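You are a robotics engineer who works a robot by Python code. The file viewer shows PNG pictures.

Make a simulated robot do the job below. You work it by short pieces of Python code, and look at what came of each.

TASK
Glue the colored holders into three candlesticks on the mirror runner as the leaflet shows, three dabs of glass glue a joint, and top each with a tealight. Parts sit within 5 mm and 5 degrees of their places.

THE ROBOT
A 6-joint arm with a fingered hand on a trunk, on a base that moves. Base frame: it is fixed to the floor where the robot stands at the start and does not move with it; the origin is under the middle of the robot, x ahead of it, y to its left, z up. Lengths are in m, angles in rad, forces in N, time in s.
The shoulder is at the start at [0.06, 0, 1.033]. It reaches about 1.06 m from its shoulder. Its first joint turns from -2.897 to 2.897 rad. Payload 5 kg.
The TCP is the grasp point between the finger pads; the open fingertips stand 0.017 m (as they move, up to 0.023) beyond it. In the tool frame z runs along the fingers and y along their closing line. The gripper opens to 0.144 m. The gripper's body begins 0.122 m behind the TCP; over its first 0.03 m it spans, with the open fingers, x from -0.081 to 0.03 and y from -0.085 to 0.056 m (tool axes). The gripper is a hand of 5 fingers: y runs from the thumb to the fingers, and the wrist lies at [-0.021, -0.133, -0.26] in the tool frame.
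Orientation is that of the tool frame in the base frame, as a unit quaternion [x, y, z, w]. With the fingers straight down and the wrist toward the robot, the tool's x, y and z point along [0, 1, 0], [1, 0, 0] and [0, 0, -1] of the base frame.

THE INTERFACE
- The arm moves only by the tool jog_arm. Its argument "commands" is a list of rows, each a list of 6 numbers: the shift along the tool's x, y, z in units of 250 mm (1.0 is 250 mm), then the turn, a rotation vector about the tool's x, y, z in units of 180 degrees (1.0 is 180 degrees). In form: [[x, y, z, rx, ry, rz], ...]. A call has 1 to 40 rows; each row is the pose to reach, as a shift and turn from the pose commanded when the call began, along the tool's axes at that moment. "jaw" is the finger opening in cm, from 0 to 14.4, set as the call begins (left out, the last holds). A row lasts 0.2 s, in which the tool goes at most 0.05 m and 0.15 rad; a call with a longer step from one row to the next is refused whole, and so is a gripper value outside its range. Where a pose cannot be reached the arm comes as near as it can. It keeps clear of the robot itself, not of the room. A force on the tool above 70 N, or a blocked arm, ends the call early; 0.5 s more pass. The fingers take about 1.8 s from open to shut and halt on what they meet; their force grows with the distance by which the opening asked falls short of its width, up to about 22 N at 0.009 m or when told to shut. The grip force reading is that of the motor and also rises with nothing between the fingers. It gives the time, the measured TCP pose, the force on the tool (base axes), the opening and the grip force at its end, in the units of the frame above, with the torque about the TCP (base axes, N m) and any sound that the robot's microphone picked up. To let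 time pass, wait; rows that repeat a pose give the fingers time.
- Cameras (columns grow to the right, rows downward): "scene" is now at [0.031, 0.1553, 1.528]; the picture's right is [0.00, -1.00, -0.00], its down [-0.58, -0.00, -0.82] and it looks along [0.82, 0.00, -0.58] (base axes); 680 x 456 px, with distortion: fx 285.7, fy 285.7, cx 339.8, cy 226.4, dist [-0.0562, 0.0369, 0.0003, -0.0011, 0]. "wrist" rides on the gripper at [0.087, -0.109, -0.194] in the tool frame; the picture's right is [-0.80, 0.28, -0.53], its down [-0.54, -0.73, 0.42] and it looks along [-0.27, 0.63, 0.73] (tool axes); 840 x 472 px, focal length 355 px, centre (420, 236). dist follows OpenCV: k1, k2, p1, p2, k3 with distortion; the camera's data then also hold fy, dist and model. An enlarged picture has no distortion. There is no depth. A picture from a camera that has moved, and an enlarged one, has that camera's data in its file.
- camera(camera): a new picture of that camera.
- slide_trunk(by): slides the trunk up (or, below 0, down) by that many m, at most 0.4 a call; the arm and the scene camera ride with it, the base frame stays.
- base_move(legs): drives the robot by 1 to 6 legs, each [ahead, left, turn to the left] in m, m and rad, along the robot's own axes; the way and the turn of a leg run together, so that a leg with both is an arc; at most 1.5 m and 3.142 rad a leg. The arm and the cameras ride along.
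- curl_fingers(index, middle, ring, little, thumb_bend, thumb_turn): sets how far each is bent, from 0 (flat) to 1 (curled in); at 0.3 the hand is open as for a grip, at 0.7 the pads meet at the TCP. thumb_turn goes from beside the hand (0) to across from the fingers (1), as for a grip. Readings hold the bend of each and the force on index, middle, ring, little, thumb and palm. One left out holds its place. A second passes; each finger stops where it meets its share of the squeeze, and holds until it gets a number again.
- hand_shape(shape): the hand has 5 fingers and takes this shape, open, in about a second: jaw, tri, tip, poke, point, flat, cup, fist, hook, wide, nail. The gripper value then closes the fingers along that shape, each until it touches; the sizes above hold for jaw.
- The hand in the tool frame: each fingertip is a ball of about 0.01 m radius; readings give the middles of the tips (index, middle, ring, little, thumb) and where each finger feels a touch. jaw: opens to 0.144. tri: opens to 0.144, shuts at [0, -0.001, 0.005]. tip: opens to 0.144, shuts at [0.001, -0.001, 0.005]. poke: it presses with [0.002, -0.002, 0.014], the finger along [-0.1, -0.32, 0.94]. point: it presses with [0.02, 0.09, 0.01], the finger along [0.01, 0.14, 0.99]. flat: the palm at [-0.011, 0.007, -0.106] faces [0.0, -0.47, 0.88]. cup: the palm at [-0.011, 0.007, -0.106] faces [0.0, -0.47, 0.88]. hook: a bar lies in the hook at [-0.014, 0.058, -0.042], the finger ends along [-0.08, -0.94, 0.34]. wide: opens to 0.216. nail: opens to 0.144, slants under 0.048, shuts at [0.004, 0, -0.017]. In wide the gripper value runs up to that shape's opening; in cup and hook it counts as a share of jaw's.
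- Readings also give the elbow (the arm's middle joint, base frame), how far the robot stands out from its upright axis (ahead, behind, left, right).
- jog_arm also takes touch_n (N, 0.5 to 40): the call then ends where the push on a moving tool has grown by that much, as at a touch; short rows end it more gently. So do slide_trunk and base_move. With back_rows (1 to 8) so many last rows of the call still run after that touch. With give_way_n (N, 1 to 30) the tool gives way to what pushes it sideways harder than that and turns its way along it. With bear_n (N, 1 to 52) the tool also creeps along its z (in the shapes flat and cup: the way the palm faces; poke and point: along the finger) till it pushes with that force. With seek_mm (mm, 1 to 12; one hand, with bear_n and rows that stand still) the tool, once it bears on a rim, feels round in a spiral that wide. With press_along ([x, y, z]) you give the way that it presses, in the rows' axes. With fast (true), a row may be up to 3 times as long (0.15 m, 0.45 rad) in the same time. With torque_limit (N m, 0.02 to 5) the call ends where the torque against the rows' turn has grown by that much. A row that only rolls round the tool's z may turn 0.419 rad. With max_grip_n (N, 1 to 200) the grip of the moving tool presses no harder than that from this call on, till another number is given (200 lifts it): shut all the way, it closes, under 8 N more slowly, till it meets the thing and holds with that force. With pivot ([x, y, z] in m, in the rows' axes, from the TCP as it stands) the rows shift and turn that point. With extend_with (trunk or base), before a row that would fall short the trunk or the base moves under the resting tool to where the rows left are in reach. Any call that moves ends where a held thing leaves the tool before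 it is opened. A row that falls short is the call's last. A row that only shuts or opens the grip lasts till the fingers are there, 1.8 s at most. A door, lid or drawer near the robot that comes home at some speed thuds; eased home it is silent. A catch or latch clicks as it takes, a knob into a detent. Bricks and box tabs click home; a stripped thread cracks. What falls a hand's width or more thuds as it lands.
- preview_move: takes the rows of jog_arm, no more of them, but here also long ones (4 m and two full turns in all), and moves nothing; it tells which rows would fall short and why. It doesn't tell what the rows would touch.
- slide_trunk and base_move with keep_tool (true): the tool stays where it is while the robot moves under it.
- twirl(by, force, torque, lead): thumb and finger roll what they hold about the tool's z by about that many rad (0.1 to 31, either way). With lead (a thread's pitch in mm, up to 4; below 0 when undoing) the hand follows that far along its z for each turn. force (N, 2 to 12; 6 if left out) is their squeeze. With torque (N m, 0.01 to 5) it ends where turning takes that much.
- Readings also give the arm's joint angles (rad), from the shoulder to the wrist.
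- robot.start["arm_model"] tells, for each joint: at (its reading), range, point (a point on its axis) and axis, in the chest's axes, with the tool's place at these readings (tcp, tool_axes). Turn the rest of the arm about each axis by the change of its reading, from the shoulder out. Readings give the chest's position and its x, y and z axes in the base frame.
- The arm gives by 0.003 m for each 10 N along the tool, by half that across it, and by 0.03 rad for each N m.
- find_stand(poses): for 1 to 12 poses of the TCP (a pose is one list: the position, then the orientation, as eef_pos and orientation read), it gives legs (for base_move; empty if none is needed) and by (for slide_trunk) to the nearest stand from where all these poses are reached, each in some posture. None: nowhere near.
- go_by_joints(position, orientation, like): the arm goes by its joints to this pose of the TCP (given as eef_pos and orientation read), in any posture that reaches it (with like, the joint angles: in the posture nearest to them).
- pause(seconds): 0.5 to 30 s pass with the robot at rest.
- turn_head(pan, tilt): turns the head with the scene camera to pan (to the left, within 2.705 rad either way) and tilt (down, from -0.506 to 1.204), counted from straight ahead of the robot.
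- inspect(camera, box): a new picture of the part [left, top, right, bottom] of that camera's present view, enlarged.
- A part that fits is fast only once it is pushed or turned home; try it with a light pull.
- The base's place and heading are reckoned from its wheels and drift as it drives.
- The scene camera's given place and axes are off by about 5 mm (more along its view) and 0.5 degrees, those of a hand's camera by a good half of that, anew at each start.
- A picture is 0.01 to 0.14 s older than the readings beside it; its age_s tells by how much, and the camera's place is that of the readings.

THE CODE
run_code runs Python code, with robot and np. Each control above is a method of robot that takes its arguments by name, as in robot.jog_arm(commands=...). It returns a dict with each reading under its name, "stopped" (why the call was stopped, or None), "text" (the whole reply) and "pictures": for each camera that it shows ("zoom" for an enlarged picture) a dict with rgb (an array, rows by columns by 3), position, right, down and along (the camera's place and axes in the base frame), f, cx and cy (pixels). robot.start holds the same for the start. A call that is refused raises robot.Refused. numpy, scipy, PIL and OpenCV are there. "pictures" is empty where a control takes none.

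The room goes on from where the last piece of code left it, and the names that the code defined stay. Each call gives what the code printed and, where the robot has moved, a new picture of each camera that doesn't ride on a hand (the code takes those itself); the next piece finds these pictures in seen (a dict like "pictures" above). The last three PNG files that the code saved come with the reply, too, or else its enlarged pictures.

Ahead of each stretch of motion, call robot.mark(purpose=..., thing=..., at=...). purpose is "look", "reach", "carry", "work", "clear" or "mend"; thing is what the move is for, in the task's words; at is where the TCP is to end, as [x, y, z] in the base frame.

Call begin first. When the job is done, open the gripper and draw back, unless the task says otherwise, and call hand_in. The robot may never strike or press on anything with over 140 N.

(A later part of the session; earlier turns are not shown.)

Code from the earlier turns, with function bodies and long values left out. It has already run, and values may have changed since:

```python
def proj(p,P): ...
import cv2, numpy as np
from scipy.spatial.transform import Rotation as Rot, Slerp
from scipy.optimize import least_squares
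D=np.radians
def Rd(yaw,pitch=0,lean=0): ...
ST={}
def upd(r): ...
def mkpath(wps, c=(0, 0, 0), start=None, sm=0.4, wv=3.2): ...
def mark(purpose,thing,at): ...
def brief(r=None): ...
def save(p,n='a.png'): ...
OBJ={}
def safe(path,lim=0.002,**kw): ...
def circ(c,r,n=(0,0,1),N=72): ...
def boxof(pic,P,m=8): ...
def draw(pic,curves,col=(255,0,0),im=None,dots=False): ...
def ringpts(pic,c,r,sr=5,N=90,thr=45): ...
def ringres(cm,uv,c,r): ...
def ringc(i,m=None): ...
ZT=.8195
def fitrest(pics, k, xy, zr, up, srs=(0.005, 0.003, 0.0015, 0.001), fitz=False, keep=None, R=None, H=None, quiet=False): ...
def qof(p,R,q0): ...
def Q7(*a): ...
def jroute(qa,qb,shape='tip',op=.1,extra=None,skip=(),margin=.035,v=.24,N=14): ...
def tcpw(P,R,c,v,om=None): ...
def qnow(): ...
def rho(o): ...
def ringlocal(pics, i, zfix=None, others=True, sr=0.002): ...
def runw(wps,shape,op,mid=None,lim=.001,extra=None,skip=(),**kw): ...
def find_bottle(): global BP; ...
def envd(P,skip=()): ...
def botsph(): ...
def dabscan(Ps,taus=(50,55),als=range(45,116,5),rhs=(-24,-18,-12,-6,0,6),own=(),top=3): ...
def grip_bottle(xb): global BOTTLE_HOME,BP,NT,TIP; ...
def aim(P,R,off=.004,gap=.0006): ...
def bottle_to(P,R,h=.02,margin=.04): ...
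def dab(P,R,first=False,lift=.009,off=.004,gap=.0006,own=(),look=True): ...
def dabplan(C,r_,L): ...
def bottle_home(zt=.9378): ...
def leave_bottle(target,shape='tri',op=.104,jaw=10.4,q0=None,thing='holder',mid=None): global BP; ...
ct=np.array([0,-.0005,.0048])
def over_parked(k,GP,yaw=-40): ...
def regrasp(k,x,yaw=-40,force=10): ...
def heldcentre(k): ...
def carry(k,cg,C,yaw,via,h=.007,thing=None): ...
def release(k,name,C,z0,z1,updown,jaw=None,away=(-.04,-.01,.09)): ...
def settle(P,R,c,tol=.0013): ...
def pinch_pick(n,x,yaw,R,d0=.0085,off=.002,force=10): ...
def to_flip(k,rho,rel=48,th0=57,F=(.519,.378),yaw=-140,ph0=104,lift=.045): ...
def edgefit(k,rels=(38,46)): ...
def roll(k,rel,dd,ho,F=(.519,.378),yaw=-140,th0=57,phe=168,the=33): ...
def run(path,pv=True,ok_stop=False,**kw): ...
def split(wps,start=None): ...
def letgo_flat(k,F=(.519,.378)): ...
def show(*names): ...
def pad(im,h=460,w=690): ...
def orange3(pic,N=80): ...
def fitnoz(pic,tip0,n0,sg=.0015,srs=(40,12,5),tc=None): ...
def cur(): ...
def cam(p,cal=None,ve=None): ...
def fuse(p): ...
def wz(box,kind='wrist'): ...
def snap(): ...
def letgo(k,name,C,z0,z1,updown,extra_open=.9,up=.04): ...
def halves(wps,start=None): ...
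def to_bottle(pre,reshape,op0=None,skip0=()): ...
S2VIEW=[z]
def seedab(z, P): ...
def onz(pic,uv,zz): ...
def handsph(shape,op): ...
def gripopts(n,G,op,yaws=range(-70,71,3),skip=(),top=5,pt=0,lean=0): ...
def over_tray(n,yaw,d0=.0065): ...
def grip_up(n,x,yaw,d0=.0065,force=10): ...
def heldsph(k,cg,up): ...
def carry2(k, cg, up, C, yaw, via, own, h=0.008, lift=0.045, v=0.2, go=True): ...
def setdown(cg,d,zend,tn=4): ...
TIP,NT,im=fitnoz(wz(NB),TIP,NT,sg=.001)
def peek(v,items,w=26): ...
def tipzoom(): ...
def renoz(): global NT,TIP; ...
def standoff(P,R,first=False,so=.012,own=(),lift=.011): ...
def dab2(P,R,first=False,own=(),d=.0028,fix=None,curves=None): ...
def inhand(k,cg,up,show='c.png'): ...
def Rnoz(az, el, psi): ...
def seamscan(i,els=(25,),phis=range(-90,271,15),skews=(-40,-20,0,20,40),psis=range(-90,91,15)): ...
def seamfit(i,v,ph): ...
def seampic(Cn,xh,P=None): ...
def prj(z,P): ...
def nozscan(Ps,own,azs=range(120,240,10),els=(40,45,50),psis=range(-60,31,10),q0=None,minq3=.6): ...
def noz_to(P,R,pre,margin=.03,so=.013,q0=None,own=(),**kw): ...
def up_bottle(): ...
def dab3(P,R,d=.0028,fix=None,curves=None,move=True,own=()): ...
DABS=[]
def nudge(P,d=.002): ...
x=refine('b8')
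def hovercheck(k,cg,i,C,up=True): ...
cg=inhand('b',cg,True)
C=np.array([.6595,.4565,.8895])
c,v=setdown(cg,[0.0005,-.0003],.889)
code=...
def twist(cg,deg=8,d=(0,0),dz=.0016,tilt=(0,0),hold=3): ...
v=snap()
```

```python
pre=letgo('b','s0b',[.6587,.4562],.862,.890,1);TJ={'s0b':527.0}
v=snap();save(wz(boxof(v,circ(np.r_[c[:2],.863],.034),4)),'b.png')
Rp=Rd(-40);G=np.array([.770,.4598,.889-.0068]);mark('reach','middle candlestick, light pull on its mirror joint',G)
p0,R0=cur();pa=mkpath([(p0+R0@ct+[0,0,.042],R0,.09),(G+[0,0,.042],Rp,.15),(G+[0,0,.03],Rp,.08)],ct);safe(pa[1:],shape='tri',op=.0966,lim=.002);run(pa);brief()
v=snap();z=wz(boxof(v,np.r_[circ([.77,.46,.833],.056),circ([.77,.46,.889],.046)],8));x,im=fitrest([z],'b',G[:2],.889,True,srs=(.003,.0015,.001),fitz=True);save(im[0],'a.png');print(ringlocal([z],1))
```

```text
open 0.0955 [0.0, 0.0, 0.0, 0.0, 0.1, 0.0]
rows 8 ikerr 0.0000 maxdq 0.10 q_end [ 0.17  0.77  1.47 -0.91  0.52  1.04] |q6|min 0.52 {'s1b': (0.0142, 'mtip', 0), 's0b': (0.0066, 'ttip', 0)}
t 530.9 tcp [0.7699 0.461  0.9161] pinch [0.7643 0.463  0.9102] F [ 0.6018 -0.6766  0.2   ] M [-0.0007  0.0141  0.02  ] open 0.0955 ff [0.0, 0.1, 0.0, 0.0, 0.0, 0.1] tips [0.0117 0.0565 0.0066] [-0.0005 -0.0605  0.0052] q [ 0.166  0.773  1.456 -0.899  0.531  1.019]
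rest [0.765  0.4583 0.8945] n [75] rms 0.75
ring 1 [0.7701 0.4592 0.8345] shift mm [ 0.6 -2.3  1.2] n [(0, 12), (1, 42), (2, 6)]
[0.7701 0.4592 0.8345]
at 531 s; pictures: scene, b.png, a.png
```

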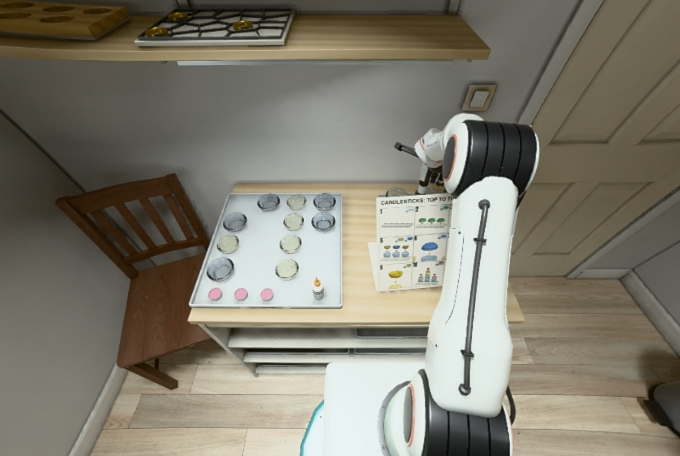

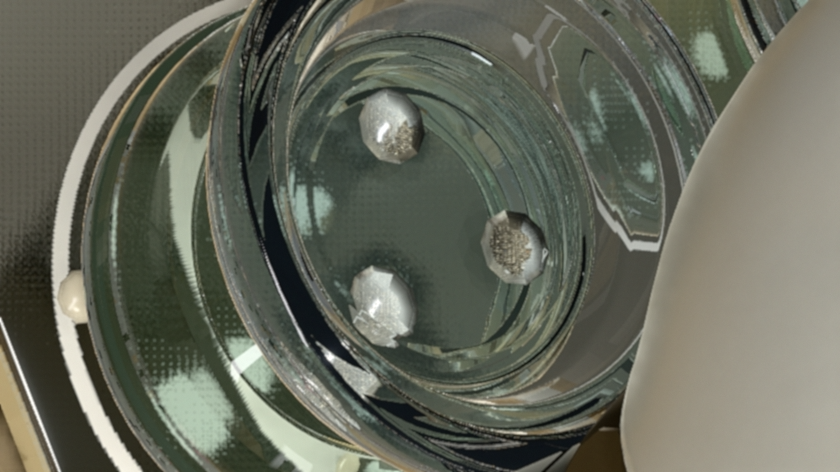

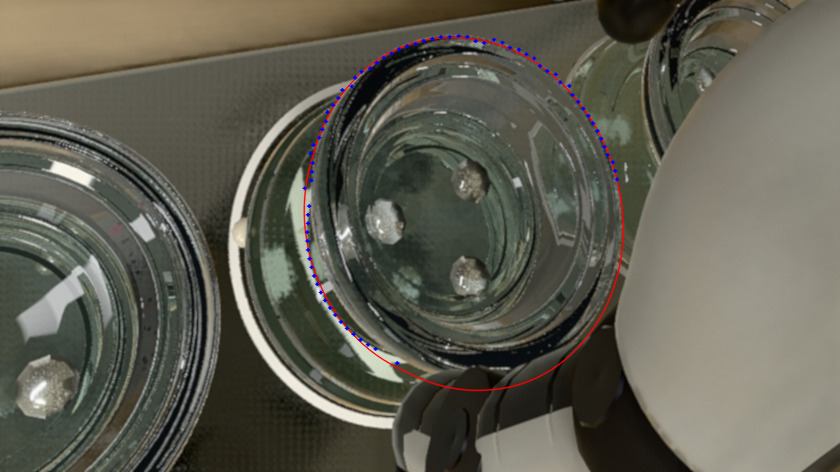

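```python
G=np.array([.7698,.4598,.889-.0068]);pa=mkpath([(G+[0,0,.008],Rp,.06),(G,Rp,.025)],ct,sm=.2);run(pa,pv=False)
upd(robot.jog_arm(commands=[[0]*6]*2,jaw=0,max_grip_n=18));brief();v0=snap();zA=wz(boxof(v0,np.r_[circ([.77,.46,.833],.075),circ([.77,.46,.889],.046)],8))
p,R=cur();mark('work','middle candlestick, light pull on its mirror joint',p+[0,0,.005])
run([(p+[0,0,.001*i],R) for i in range(1,7)],pv=False,touch_n=10,ok_stop=True);brief()
v=snap();zB=wz(boxof(v0,np.r_[circ([.77,.46,.833],.075),circ([.77,.46,.889],.046)],8));save(zA,'a.png');save(zB,'b.png');save(v,'c.png')
```

```text
t 534.1 tcp [0.7701 0.4591 0.8864] pinch [0.7657 0.4632 0.8815] F [-1.1524 -0.9807  0.1   ] M [-0.0446  0.0402  0.01  ] open 0.0772 ff [8.1, 8.0, 0.0, 0.0, 17.5, 0.1] tips [0.0119 0.0503 0.0058] [ 0.0001 -0.0498  0.004 ] q [ 0.162  0.817  1.466 -0.995  0.487  1.147]
  > mean force: [-0.31, -0.05, 0.03]
  > touch: [[0.0109, 0.0431, 0.0044], [-0.0096, 0.0423, 0.0049], -, -, [0.0019, -0.0412, 0.0034]]
stop: stopped in row 6: the force on the tool changed by as much a
t 535.8 tcp [0.7703 0.4594 0.8868] pinch [0.766  0.463  0.8815] F [ 0.4158 -1.182  -0.9   ] M [-0.0438  0.026   0.04  ] open 0.0765 ff [8.3, 8.3, 0.0, 0.1, 17.3, 0.0] tips [0.0113 0.0496 0.0066] [ 0.0001 -0.0498  0.004 ] q [ 0.162  0.817  1.466 -0.995  0.487  1.147]
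  > touch: [[0.0121, 0.0421, 0.0046], [-0.0098, 0.0407, 0.005], -, -, [0.0013, -0.0416, 0.004]]
  > stopped in row 6: the force on the tool changed by as much as was asked; the commanded pose now lies on the row's line, as far along as the tool got
at 536 s; pictures: scene, a.png, b.png, c.png
```

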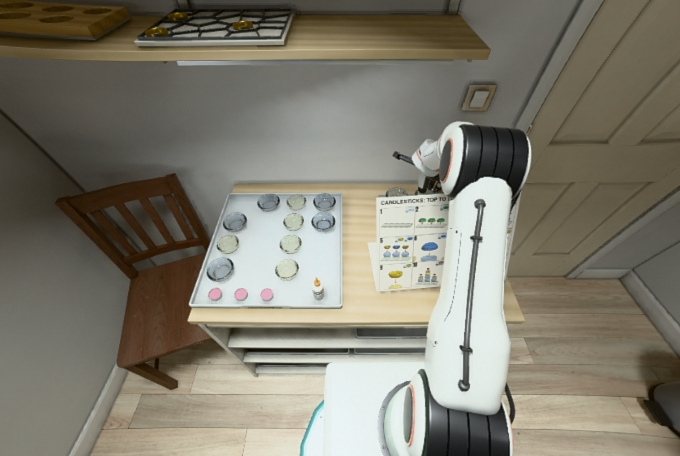

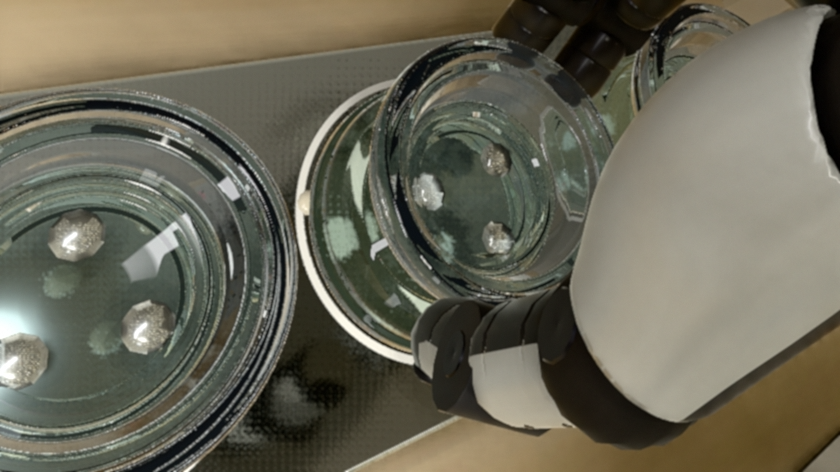

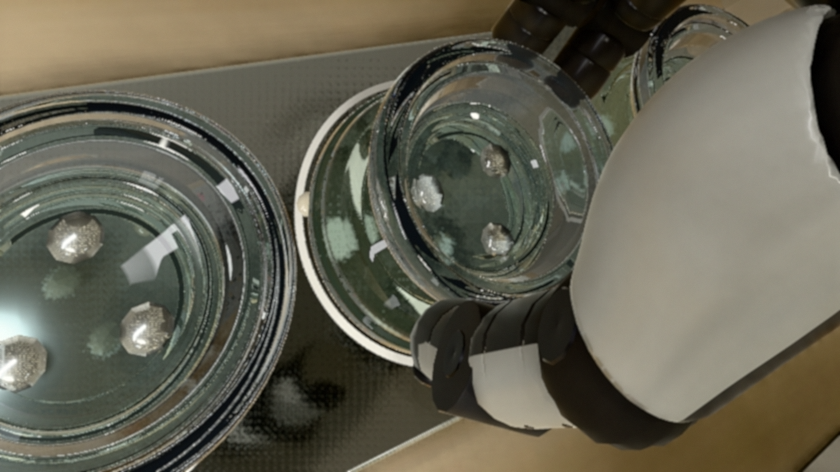

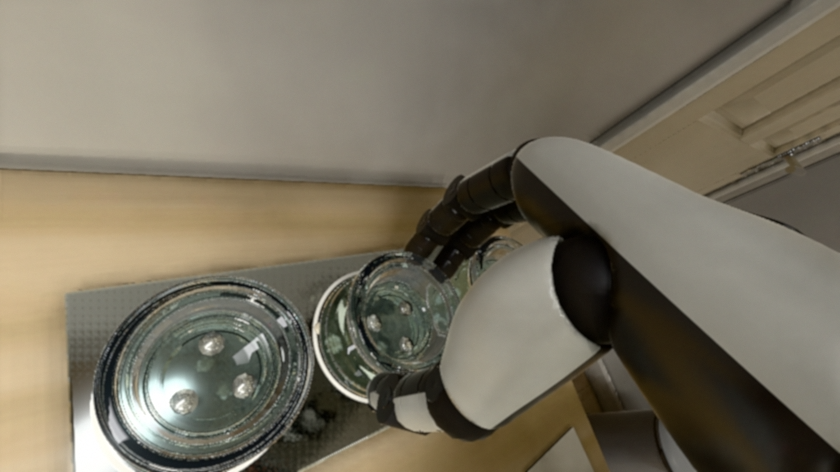

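```python
p,R=cur();c0=p+R@np.array([0,0,0]);mark('mend','middle candlestick, try its one-dab mirror joint',p)
pa=[(p,Rot.from_euler('z',D(-a)).as_matrix()@R) for a in np.arange(1,7.1,1)]
run(pa,pv=False,torque_limit=.9,ok_stop=True,jaw=0,max_grip_n=22);brief();p2,R2=cur();print('turned',np.degrees(Rot.from_matrix(R2@R.T).as_rotvec()))
v=snap();zB=wz(boxof(v0,np.r_[circ([.77,.46,.833],.075),circ([.77,.46,.889],.046)],8));save(zB,'b.png');print(ringlocal([zB],1))
save(draw(v,[circ(ringc(i)+[.001,-.002,0],.0489) for i in range(3)]),'c.png')
```

```text
t 538.4 tcp [0.7708 0.4602 0.8871] pinch [0.7665 0.4645 0.8817] F [ 1.1372 -0.0822 -0.1   ] M [ 0.0074 -0.0067 -0.01  ] open 0.0757 ff [10.6, 10.6, 0.0, 0.0, 21.0, 0.1] tips [0.0113 0.0496 0.0066] [ 0.0009 -0.0499  0.0042] q [ 0.14   0.834  1.429 -1.03   0.602  1.227]
  > touch: [[0.012, 0.0417, 0.0048], [-0.0106, 0.0409, 0.0046], -, -, [0.0022, -0.0411, 0.003]]
turned [-0.3171  0.3123 -6.8094]
ring 1 [0.7703 0.4597 0.8343] shift mm [ 0.9 -1.8  1. ] n [(0, 16), (1, 36), (2, 0)]
[0.7703 0.4597 0.8343]
at 538 s; pictures: scene, b.png, c.png
```

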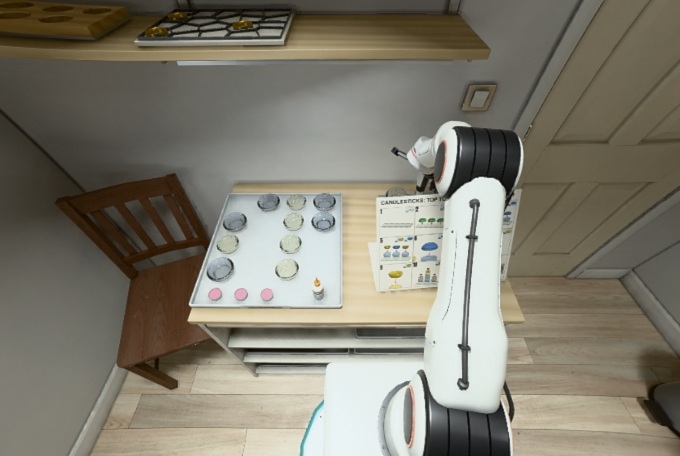

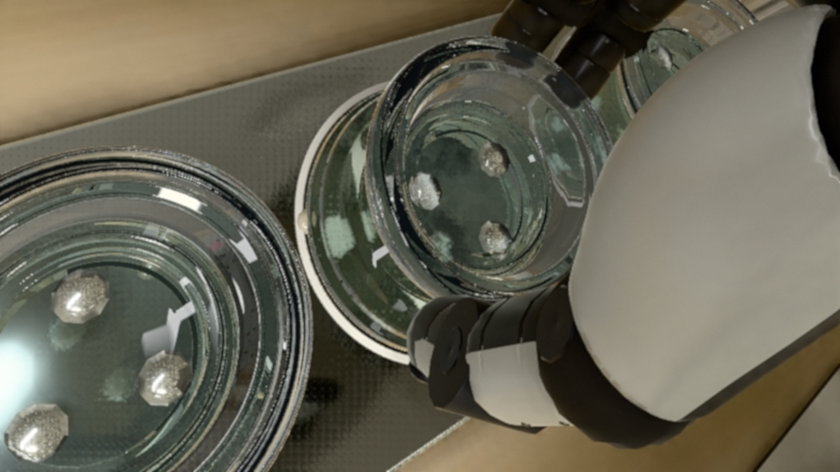

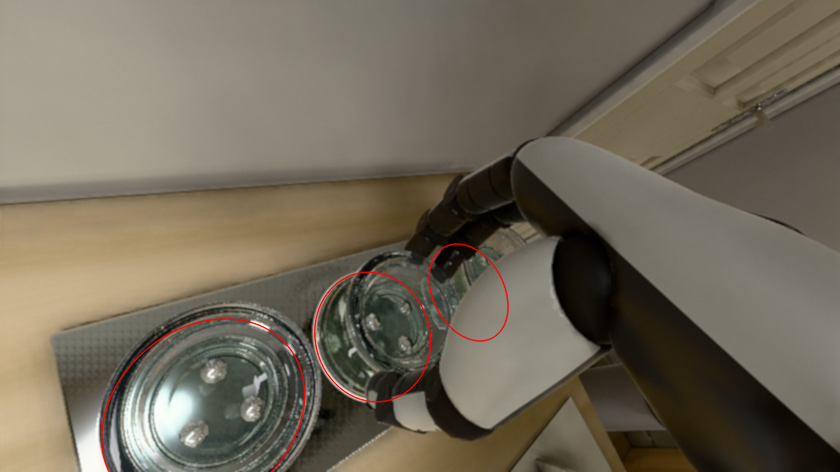

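```python
sav=dict(OBJ);del OBJ['s1'],OBJ['s1b']
C1=ringc(1)
for lab,rem in (('both',()),('no left',('s0','s0b'))):
    for k_ in rem: OBJ.pop(k_)
    for a_ in (105,225,345):
        P=C1+.042*np.array([np.cos(D(a_)),np.sin(D(a_)),0]);oo=nozscan([P],('mirror',),azs=range(110,260,15),els=(36,45),psis=range(-60,31,15))
        print(lab,a_,[o[:5] for o in oo[:7]])
OBJ.clear();OBJ.update(sav)
```

```text
both 105 [(0.0158, 215, 36, -15, 25), (0.0151, 200, 36, -15, 25), (0.0069, 200, 45, -15, 16), (0.0048, 230, 36, 0, 27), (0.0033, 215, 36, 0, 27), (-0.0004, 200, 36, -30, 20), (-0.0017, 230, 36, -15, 25)]
both 225 [(0.0123, 170, 36, -15, 25), (0.0109, 155, 36, -30, 20), (0.0067, 170, 36, -30, 20), (0.0048, 185, 36, 0, 27), (0.0044, 170, 45, -15, 16), (0.0037, 140, 36, -30, 20), (-0.0143, 155, 36, -45, 14)]
both 345 []
no left 105 [(0.0158, 215, 36, -15, 25), (0.0151, 200, 36, -15, 25), (0.0104, 215, 45, 0, 18), (0.0095, 230, 36, 0, 27), (0.0069, 200, 45, -15, 16), (0.0045, 245, 36, 15, 25), (0.0033, 215, 36, 0, 27)]
no left 225 [(0.017, 155, 36, -30, 20), (0.0123, 170, 36, -15, 25), (0.0086, 215, 36, 0, 27), (0.0067, 200, 45, 0, 18), (0.0067, 170, 36, -30, 20), (0.0061, 230, 36, 15, 25), (0.0061, 215, 36, 15, 25)]
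no left 345 []
at 538 s; pictures: none, as the robot has not moved
```

```python
C2r=np.array([.881,.4642,.8353]);d_=onz(S2VIEW[0],[262,330],.8353)[0]-C2r;a0=np.degrees(np.arctan2(d_[1],d_[0]));print(a0,np.linalg.norm(d_))
rows=[]
for z in S2VIEW:
    ims=[]
    for a_ in (a0,a0-120,a0+120):
        P=C2r+.0415*np.array([np.cos(D(a_)),np.sin(D(a_)),0]);uv=proj(cam(z),P)[0].round().astype(int);im=np.pad(draw(z,[circ(P,.011)]),((80,80),(80,80),(0,0)))
        ims.append(cv2.resize(im[uv[1]+15:uv[1]+145,uv[0]+15:uv[0]+145],(420,420),interpolation=cv2.INTER_CUBIC))
    rows.append(np.hstack(ims))
save(np.vstack(rows),'a.png')
```

```text
-117.15574327962187 0.04510898257867087
at 538 s; pictures: a.png
```

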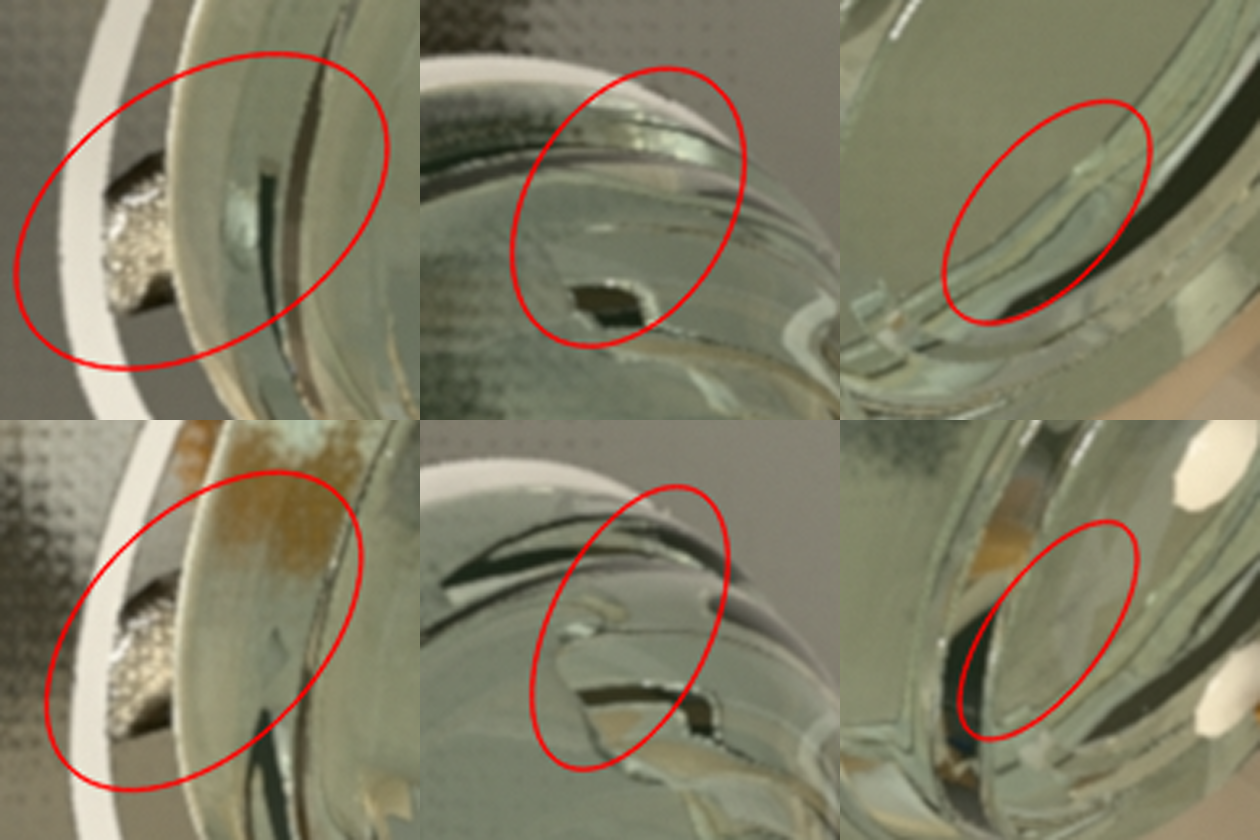

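```python
sav=dict(OBJ);del OBJ['s1'],OBJ['s1b']
for a_ in (60,75,90,190,205,270,300,315):
    P=C1+.042*np.array([np.cos(D(a_)),np.sin(D(a_)),0]);oo=nozscan([P],('mirror',),azs=range(110,260,10),els=(36,40),psis=range(-50,21,10),minq3=.5)
    print(a_,[o[:5] for o in oo[:7]])
OBJ.clear();OBJ.update(sav)
```

```text
60 [(0.0082, 220, 36, 0, 27), (0.0069, 230, 36, 0, 27), (0.0067, 220, 40, 0, 23), (0.0064, 220, 36, -10, 26), (0.0054, 230, 36, -10, 26), (0.0048, 240, 36, 0, 27), (0.0048, 220, 40, -10, 22)]
75 [(0.0155, 220, 36, -10, 26), (0.0093, 230, 36, -10, 26), (0.008, 210, 40, -10, 22), (0.0071, 210, 36, -10, 26), (0.007, 220, 40, -10, 22), (0.0063, 220, 40, 0, 23), (0.0061, 230, 36, 0, 27)]
90 [(0.0148, 210, 36, -10, 26), (0.0143, 220, 36, -10, 26), (0.012, 210, 40, -10, 22), (0.0113, 230, 36, -10, 26), (0.0111, 210, 36, -20, 24), (0.0096, 200, 36, -10, 26), (0.0091, 200, 40, -20, 20)]
190 [(0.0138, 170, 36, -20, 24), (0.0122, 160, 36, -20, 24), (0.011, 170, 40, -20, 20), (0.0109, 180, 36, -10, 26), (0.0099, 180, 36, -20, 24), (0.0099, 170, 36, -30, 20), (0.0099, 160, 36, -30, 20)]
205 [(0.0138, 160, 36, -20, 24), (0.0131, 170, 36, -20, 24), (0.0109, 170, 36, -10, 26), (0.0105, 180, 36, -10, 26), (0.0099, 160, 36, -30, 20), (0.0099, 150, 36, -30, 20), (0.0096, 170, 40, -20, 20)]
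270 [(0.0155, 150, 36, -30, 20), (0.0149, 150, 40, -30, 17), (0.0123, 150, 36, -20, 24), (0.0098, 140, 36, -40, 16), (0.0093, 140, 36, -30, 20), (0.0081, 140, 40, -40, 13), (0.0058, 160, 40, -30, 17)]
300 [(-0.0125, 140, 36, -50, 11), (-0.0155, 140, 40, -50, 8)]
315 []
at 538 s; pictures: none, as the robot has not moved
```

```python
code='''
HS=.0563
def stacksph(cg):
    return heldsph('b',cg,True)+heldsph('g',cg+[0,0,HS],False)
def carry3(cg,C,yaw,via,own,h=.008,lift=.075,v=.18):
    # a green and blue pair, held by the blue rim; C is where that rim's middle is to end
    p0,R0=cur();y0=np.degrees(np.arctan2(-R0[0,1],R0[1,1]));Rz=lambda y:Rot.from_euler('z',D(y-y0)).as_matrix()@R0
    c0=p0+R0@cg;pts=[c0+[0,0,lift]]+[np.array(v_,float) for v_ in via];s=np.r_[0,np.cumsum(np.linalg.norm(np.diff(pts,axis=0),axis=1))]
    w=[(c0+[0,0,.005],R0,.02)]+[(P,Rz(y0+(yaw-y0)*s_/s[-1]),v if i else .09) for i,(P,s_) in enumerate(zip(pts,s))]+[(C+[0,0,h+.02],Rz(yaw),.1),(C+[0,0,h],Rz(yaw),.05)]
    pa=mkpath(w,cg,sm=.3);safe(pa,shape='tri',op=.08,extra=stacksph(cg),skip=('mirror','table')+tuple(own),lim=.005,show=.03)
    mark('mend','green and blue pair',pa[-1][0]);return run(pa,jaw=0,max_grip_n=14)
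'''
open('/workdir/lib52.py','w').write(code);exec(code)
del OBJ['s1'],OBJ['s1b'];p,R=cur();cg=R.T@(np.array([.7700,.4600,.889])-p);cg=np.r_[0,.0006,cg[2]];print(cg,R[:,2])
PK=np.array([.52,.40,ZT+HS]);DABS=[]
carry3(cg,PK,-40,[(.70,.455,.968),(.60,.43,.965),(.52,.40,.94)],());brief()
v=snap();save(v,'a.png')
```

```text
[ 0.      0.0006 -0.0014] [-0.0004 -0.004  -1.    ]
rows 18 ikerr 0.0000 maxdq 0.07 q_end [-0.26  0.72  1.66 -1.2   0.72  1.59] |q6|min 0.60 {'trayrim': (0.0222, 'held', 16), 's2': (0.0168, 'held', 0), 's0': (0.02, 'held', 0), 's2b': (0.0141, 'mtip', 1), 's0b': (0.0148, 'held', 10)}
t 542.9 tcp [0.5199 0.3977 0.8787] pinch [0.5152 0.4023 0.8738] F [ 0.186   0.5054 -3.6   ] M [-0.0491 -0.0096 -0.04  ] open 0.0766 ff [6.7, 7.9, 0.0, 0.0, 13.4, 0.1] tips [0.0123 0.0507 0.0055] [ 0.0009 -0.0499  0.0042] q [-0.264  0.719  1.667 -1.222  0.716  1.613]
  > touch: [[0.011, 0.0412, 0.005], [-0.0086, 0.0413, 0.005], -, -, [0.0009, -0.0422, 0.0043]]
at 543 s; pictures: scene, a.png
```

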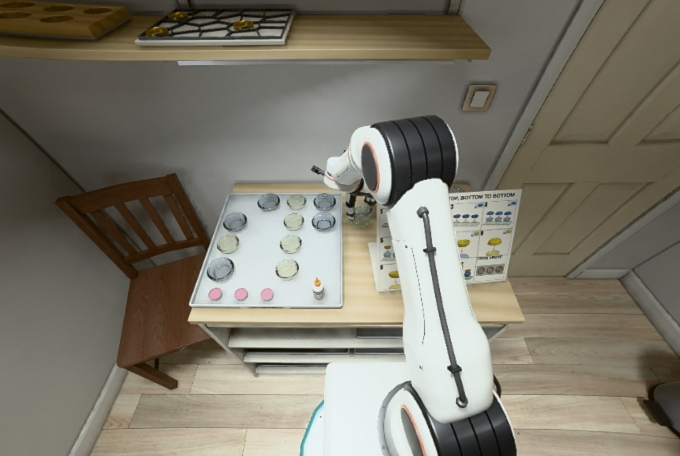

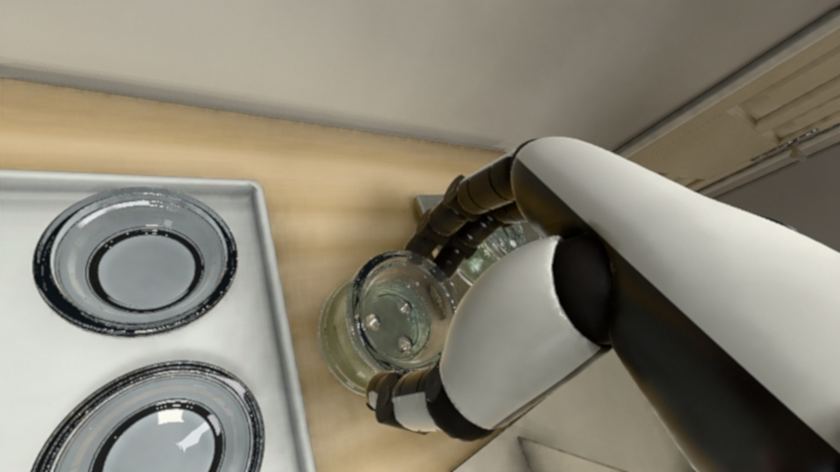

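```python
c,v=setdown(cg,[0,0],PK[2],tn=5)
pre=letgo('b','pb',c[:2],ZT+.029,ZT+HS,1);OBJ['pg']=[c[0],c[1],.046,ZT,ZT+.03,-1];PK=np.r_[c[:2],ZT+HS]
v=snap();z=wz(boxof(v,np.r_[circ(np.r_[c[:2],ZT],.052),circ(c,.046)],8));save(z,'b.png')
to_bottle(pre,False);brief()
xb,im=find_bottle();im=grip_bottle(xb);save(im,'a.png')
```

```text
stop: stopped in row 4: the force on the tool changed by as much a
t 544.4 tcp [0.5218 0.3984 0.875 ] pinch [0.517  0.403  0.8701] F [-0.0148  0.2825 -1.7   ] M [-0.0817  0.0736 -0.02  ] open 0.0771 ff [6.9, 8.3, 0.1, 0.0, 14.1, 0.1] tips [0.0123 0.0507 0.0055] [ 0.0009 -0.0499  0.0042] q [-0.26   0.728  1.667 -1.225  0.709  1.623]
  > touch: [[0.0115, 0.0429, 0.0052], [-0.0101, 0.0414, 0.0049], -, -, [0.0018, -0.0423, 0.004]]
  > stopped in row 4: the force on the tool changed by as much as was asked; the commanded pose now lies on the row's line, as far along as the tool got
held by model [0.5222 0.3993 0.8763] 
open 0.0971 [0.0, 0.1, 0.1, 0.1, 0.0, 0.0]
rows 26 ikerr 0.0000 maxdq 0.22 q_end [-0.65  0.83  1.3  -0.64  2.09 -0.61] |q6|min 0.34 {'pb': (0.0107, 'mtip', 0)}
rows 25 ikerr 0.0000 maxdq 0.10 q_end [-1.39  0.86  2.09 -1.37  1.68 -2.46] |q6|min 1.68 {}
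t 557.8 tcp [0.3707 0.0242 0.9062] pinch [0.3708 0.0313 0.9099] F [ 0.1265  0.2898 -0.2   ] M [-0.0007  0.0141 -0.01  ] open 0.0642 ff [0.1, 0.0, 0.0, 0.0, 0.0, 0.0] tips [0.012  0.042  0.0061] [ 0.     -0.0442  0.0044] q [-1.391  0.857  2.094 -1.372  1.686 -2.457]
bottle [0.3797 0.0869 0.9378] shift mm [-0.5  2. ] 80
rows 7 ikerr 0.0000 maxdq 0.03 q_end [-1.25  0.96  2.03 -1.49  1.63 -2.42] |q6|min 1.63 {'table': (0.0058, 'lPIP', 6), 'trayrim': (0.0135, 'rDIP', 6)}
t 561.7 tcp [0.3826 0.0819 0.8684] pinch [0.3796 0.0897 0.872 ] F [ 0.1038 -0.6318  0.9   ] M [-0.0149  0.0134  0.    ] open 0.0257 ff [2.5, 2.0, 0.1, 0.0, 4.6, 0.0] tips [0.0122 0.0201 0.0062] [-0.0004 -0.0288  0.0047] q [-1.248  0.96   2.026 -1.485  1.62  -2.417]
  > mean force: [0.08, -0.08, 0.03]
  > touch: [[0.0125, 0.0119, 0.0039], [-0.0127, 0.0127, 0.0062], -, -, [-0.0001, -0.0197, 0.0044]]
nozzle tip [ 0.066  -0.0042 -0.0232] e 21.9 side -0.7 n 70 rms 0.35 world [0.3781 0.0844 0.9381]
at 562 s; pictures: scene, b.png, a.png
```

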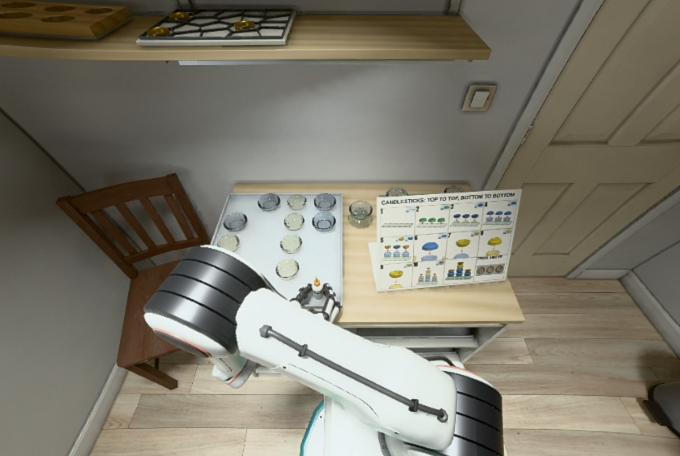

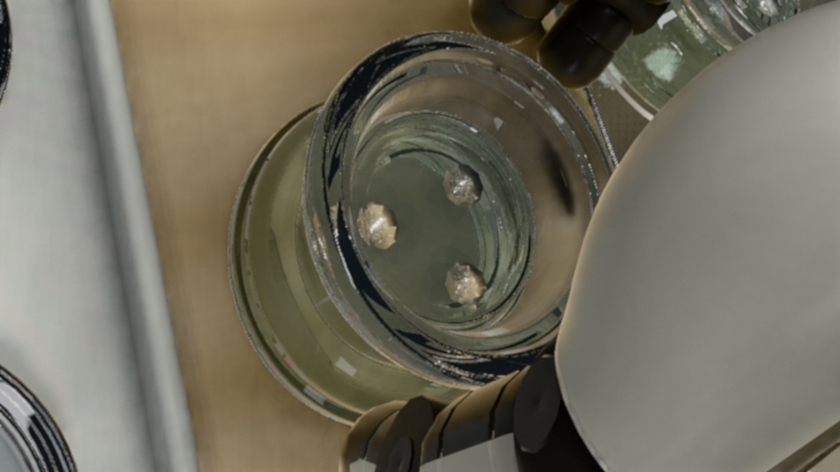

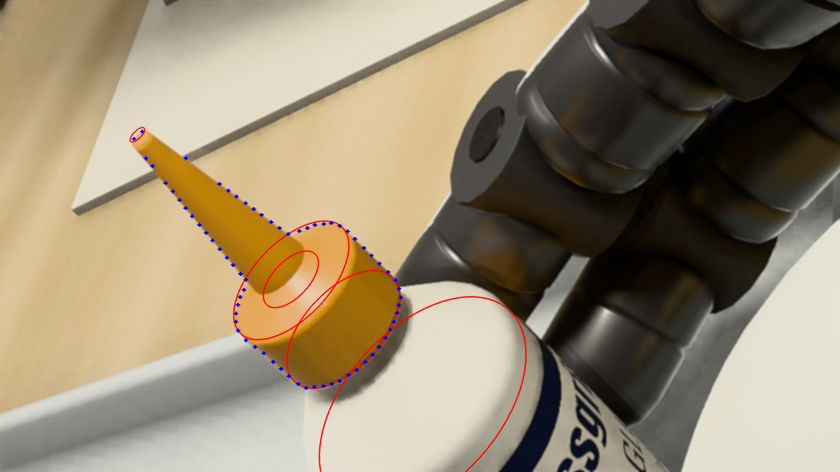

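```python
C1=np.array([.7702,.4602,.8332])
for a_ in (70,78,182,192,262,270):
    P=C1+.042*np.array([np.cos(D(a_)),np.sin(D(a_)),0]);az={70:range(210,236,5),78:range(205,236,5),182:range(155,196,5),192:range(150,191,5),262:range(135,166,5),270:range(135,166,5)}[a_]
    oo=nozscan([P],('mirror',),azs=az,els=(36,38),psis=range(-35,1,5),minq3=.6)
    print(a_,[o[:5]+(o[6][2],) for o in oo[:5]])
```

```text
70 [(0.0168, 225, 38, -5, 27, 1.3), (0.0144, 230, 38, -5, 27, 1.3), (0.0142, 225, 36, -5, 29, 1.2), (0.0139, 220, 38, -5, 27, 1.2), (0.0136, 220, 36, -10, 28, 1.3)]
78 [(0.0189, 225, 36, -10, 28, 1.3), (0.0177, 220, 36, -10, 28, 1.3), (0.0165, 220, 38, -10, 26, 1.3), (0.0152, 225, 38, -5, 27, 1.3), (0.015, 230, 38, -5, 27, 1.3)]
182 [(0.0153, 160, 36, -25, 24, 0.9), (0.015, 165, 36, -25, 24, 1.0), (0.0148, 170, 38, -15, 25, 0.8), (0.0146, 165, 38, -20, 24, 0.8), (0.0145, 165, 36, -20, 26, 0.9)]
192 [(0.0159, 160, 38, -20, 24, 0.8), (0.0154, 155, 36, -25, 24, 0.9), (0.0151, 160, 36, -25, 24, 1.0), (0.015, 170, 36, -25, 24, 1.2), (0.015, 165, 36, -25, 24, 1.1)]
262 [(0.0168, 145, 36, -30, 23, 1.0), (0.0166, 150, 38, -25, 23, 1.0), (0.0165, 150, 38, -20, 24, 0.8), (0.0164, 150, 36, -25, 24, 1.0), (0.0164, 145, 38, -25, 23, 0.8)]
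270 [(0.0152, 145, 36, -30, 23, 1.0), (0.0145, 150, 36, -20, 26, 0.8), (0.0142, 145, 36, -20, 26, 0.7), (0.014, 150, 36, -25, 24, 1.0), (0.0137, 150, 38, -25, 23, 1.0)]
at 562 s; pictures: none, as the robot has not moved
```

```python
code='''
def ring2(pic,i,c0,zt=.8332,r_=.0493):
    x=np.array(c0,float);cm=cam(pic)
    for s_ in (.004,.002):
        E=ringpts(pic,x,r_,sr=max(3,s_*pic['f']/np.linalg.norm(cm['position']-x)),N=90,thr=35)
        x=least_squares(lambda y:np.r_[rho(ringres(cm,E,y,r_)/(.3+pic['f']/3000))*.5,(y[2]-zt)/.0005,(y[:2]-c0[:2])/.005],x,x_scale=.001).x
    print('ring',i,x,'n',len(E));return x
def noz_go(P,R,pre,so=.0085,margin=.03,q0=None,rise=.035,own=(),route=True,**kw):
    n=R@NT;h1=tcpw(P-n*.017+[0,0,rise],R,TIP,.16);w=[tcpw(P-n*.017,R,TIP,.08),tcpw(P-n*so,R,TIP,.04)]
    if route:
        qa=qof(pre[-1][0],pre[-1][1],qnow());qb=qof(h1[0],h1[1],Q7(.1,1.1,1.1,-1.5,.9,0) if q0 is None else q0)
        w=jroute(qa,qb,'tri',.03,extra=botsph(),margin=margin)+w
    elif rise: w=[h1]+w
    return runw(list(pre)+w,'tri',.03,extra=botsph()[1:],skip=own,lim=.004,**kw)
def back_off(rise=.035):
    p0,R0=cur();b=p0-R0@NT*.008+[0,0,.003];return [(b,R0,.05)]+([(b+[0,0,rise],R0,.12)] if rise else [])
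def squeeze():
    upd(robot.jog_arm(commands=[[0]*6]*3,jaw=0,max_grip_n=10));renoz()
def touchdown(P,curves=(),d=.003):
    p,R_=cur();n=R_@NT;tp=p+R_@TIP;e=P-n*d-tp;print('  off axis mm',((e-n*(e@n))*1000).round(1))
    run([(p+e*.65,R_),(p+e,R_),(p+e,R_),(p+e,R_)],pv=False);DABS.append(ST['r']['time'])
    z=tipzoom();p,R_=cur();print('t',DABS[-1],'tip-P',((p+R_@TIP-P)*1000).round(1),'F',ST['r'].get('mean force'));s=seedab(z,P)
    return draw(z,list(curves)+[P,np.array([p+R_@TIP,p+R_@(TIP+NT*.006)])]),s,z
def onring(C,r_,a): return np.array(C)+r_*np.array([np.cos(D(a)),np.sin(D(a)),0])
'''
open('/workdir/lib53.py','w').write(code);exec(code)
PLAN=[(70,(225,38,-5)),(188,(160,37,-22)),(268,(148,36,-27))]
a_,o=PLAN[0];R=Rnoz(*o);P=onring(C1,.042,a_);mark('mend','glass glue, fresh dabs on the middle ring',P-R@TIP)
noz_go(P,R,up_bottle(),margin=.04,rise=.05);brief();squeeze()
v=snap();z=wz(boxof(v,circ(C1,.056),6));Cr=ring2(z,1,C1);save(draw(z,[circ(Cr,.0493),circ(Cr,.042)]),'a.png');save(v,'b.png')
```

```text
rows 32 ikerr 0.0000 maxdq 0.13 q_end [ 0.08  1.08  1.24 -1.9   0.5   0.33] |q6|min 0.49 {'wall': (0.0074, 'lPIP', 27), 'mirror': (0.0153, 'held', 31), 's2b': (0.0198, 'ttip', 31)}
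t 569.3 tcp [0.8234 0.5451 0.8845] pinch [0.8288 0.5394 0.8784] F [-0.3272 -0.5128 -0.8   ] M [ 0.0216 -0.006   0.01  ] open 0.0248 ff [2.3, 1.4, 0.1, 0.0, 3.7, 0.0] tips [0.0122 0.0201 0.0062] [ 0.0009 -0.0292  0.0055] q [ 0.08   1.063  1.26  -1.929  0.51   0.353]
  > touch: [[0.0122, 0.0122, 0.0045], [-0.0132, 0.0134, 0.006], -, -, [0.0, -0.0192, 0.0047]]
nozzle tip [ 0.0646 -0.0036 -0.0261] e 24.1 side -0.5 n 76 rms 0.38 world [0.7865 0.5045 0.8427]
ring 1 [0.771  0.4607 0.8338] n 79
at 570 s; pictures: scene, a.png, b.png
```

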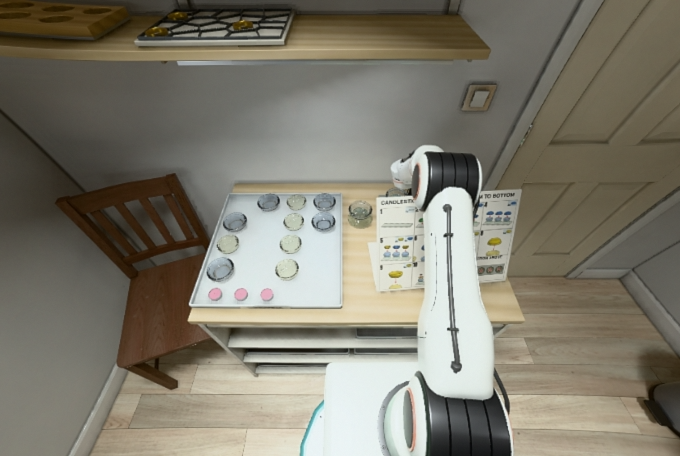

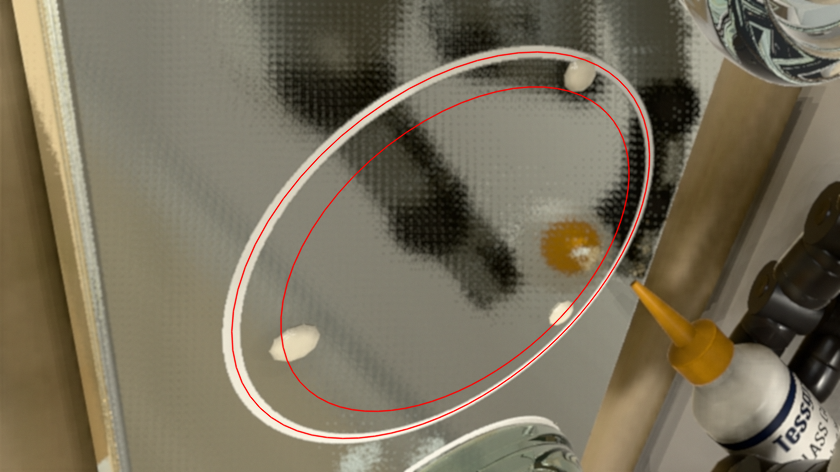

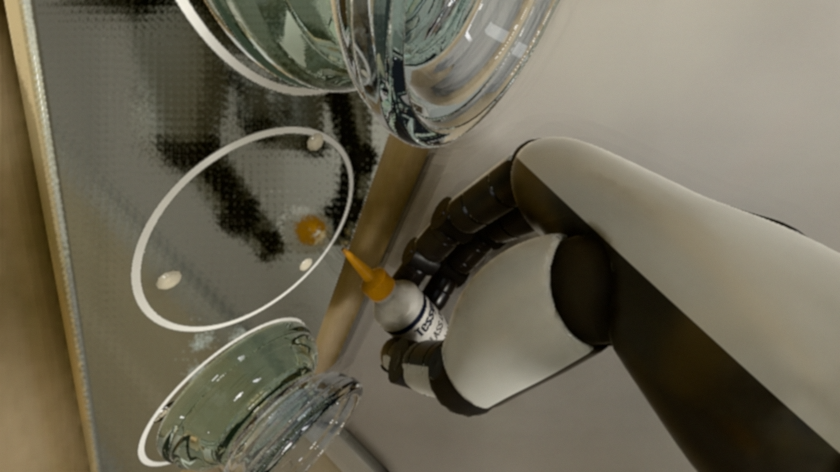

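```python
DABS=[];P=onring(Cr,.042,a_);im,s,z=touchdown(P,[circ(Cr,.042)]);save(im,'a.png')
def polar(s,C): d=s-C;print('  r %.1f angle %.0f'%(np.hypot(*d[:2])*1000,np.degrees(np.arctan2(d[1],d[0]))))
if s is not None: polar(s,Cr)
```

```text
off axis mm [ 3.7  0.4 -4. ]
t 571.0 tip-P [0.8 2.2 1.7] F [0.43, 0.2, -0.27]
  no dab seen
at 571 s; pictures: scene, a.png
```

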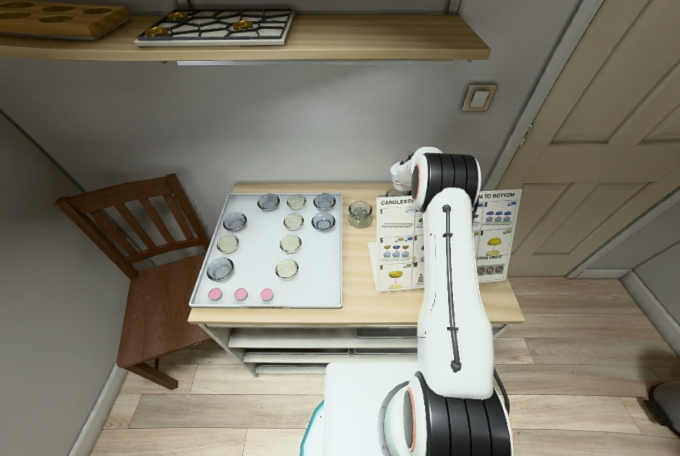

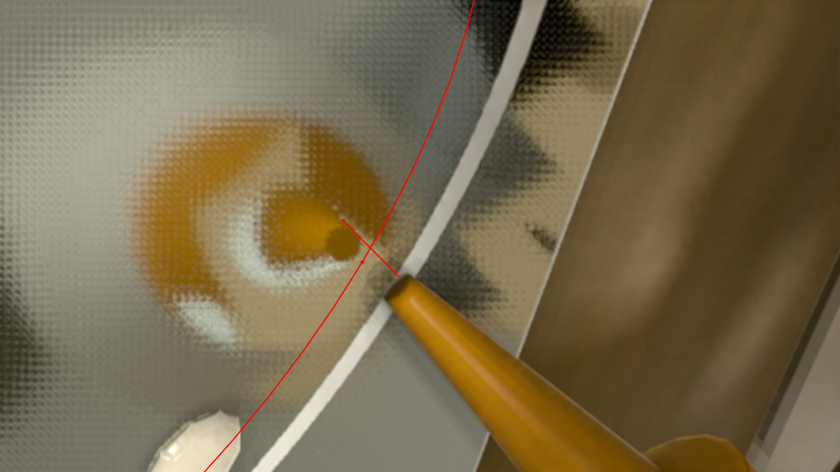

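```python
def lower(P,d,curves=()):
    p,R_=cur();run([(p+np.array(d),R_)]*3,pv=False);DABS[-1]=ST['r']['time']
    z=tipzoom();p,R_=cur();print('t',DABS[-1],'tip-P',((p+R_@TIP-P)*1000).round(1));s=seedab(z,P)
    return draw(z,list(curves)+[P,np.array([p+R_@TIP,p+R_@(TIP+NT*.006)])]),s,z
im,s,z=lower(P,[0,0,-.0015],[circ(Cr,.042)]);save(im,'a.png')
v=snap();z=wz(boxof(v,circ(C1,.056),6));Cr=ring2(z,1,C1);save(draw(z,[circ(Cr,.0493),circ(Cr,.042)]),'b.png')
```

```text
t 571.7 tip-P [0.3 2.  1. ]
  dab seen, area 5302 off mm [-1.3 -0.   0. ]
ring 1 [0.7707 0.461  0.8339] n 80
at 572 s; pictures: scene, a.png, b.png
```

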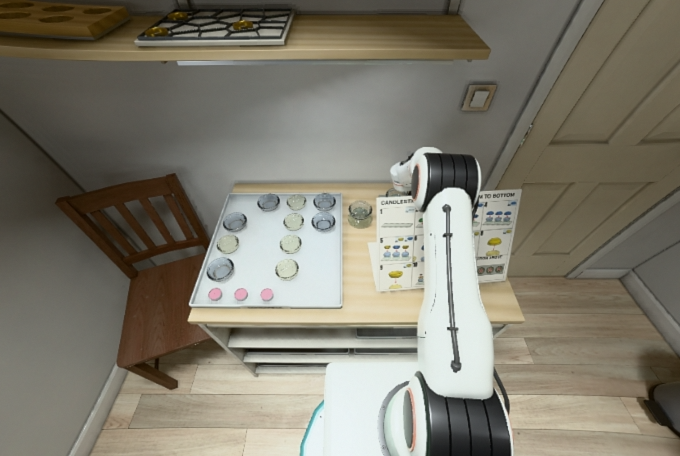

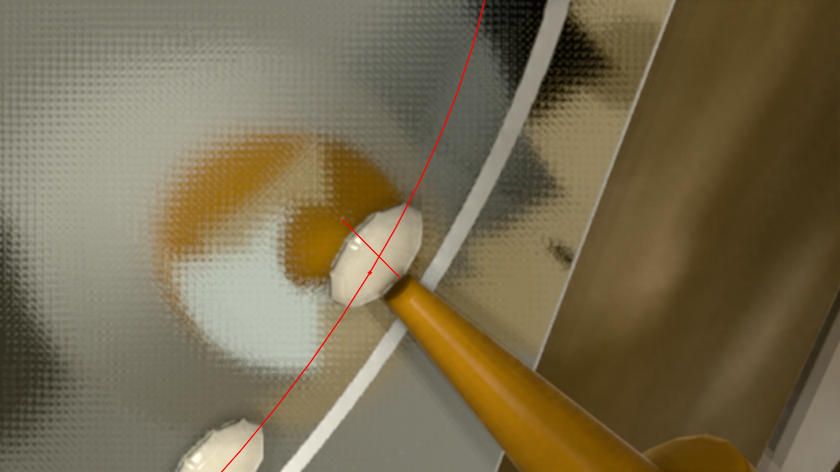

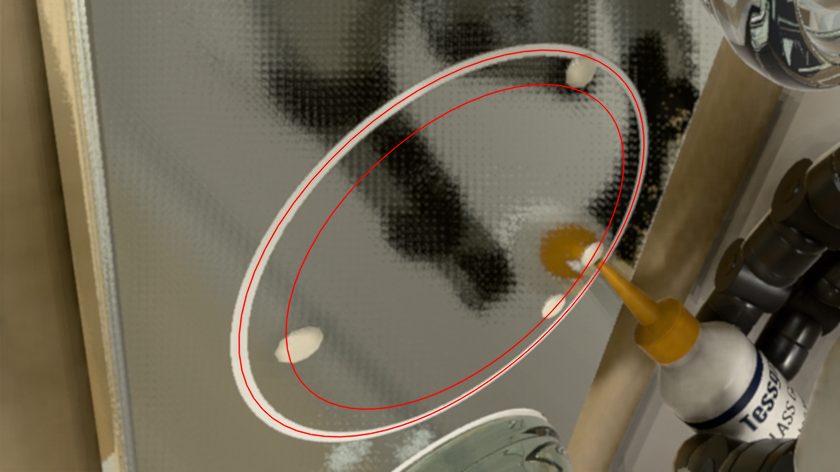

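```python
C1=np.array([.7718,.4617,.8327])
a_,o=PLAN[1];R=Rnoz(*o);P=onring(C1,.0423,a_);p0,R0=cur()
pre=[(p0+[0,0,.012],R0,.05),(p0+[-.003,-.012,.045],R0,.12)]
noz_go(P,R,pre,margin=.022,jaw=0,max_grip_n=4);squeeze()
v=snap();z=wz(boxof(v,circ(C1,.056),6));Cr=ring2(z,1,C1,.8327,.0497);save(draw(z,[circ(Cr,.0497),circ(Cr,.0423)]),'b.png')
if np.linalg.norm(Cr-C1)<.005:
    P=onring(Cr,.0423,a_);im,s,z=touchdown(P,[circ(Cr,.0423),circ(Cr,.0497)],d=.0026);save(im,'a.png')
    if s is not None: polar(s,Cr)
```

```text
rows 14 ikerr 0.0000 maxdq 0.15 q_end [-0.07  1.32  0.79 -1.6   1.52  0.17] |q6|min 0.51 {'wall': (0.0166, 'lPIP', 0), 'mirror': (0.0143, 'held', 13), 's2b': (0.0108, 'mtip', 11), 's0b': (0.0172, 'thenar', 13), 'pb': (0.0161, 'cam', 13)}
nozzle tip [ 0.0649 -0.0031 -0.0259] e 23.8 side 0.4 n 9 rms 0.74 world [0.7371 0.454  0.8371]
ring 1 [0.7727 0.4597 0.8327] n 4
  off axis mm [-0.9 -2.3  0. ]
t 576.6 tip-P [2.1 0.6 1.4] F [-0.39, 0.1, -0.85]
  no dab seen
at 577 s; pictures: scene, b.png, a.png
```

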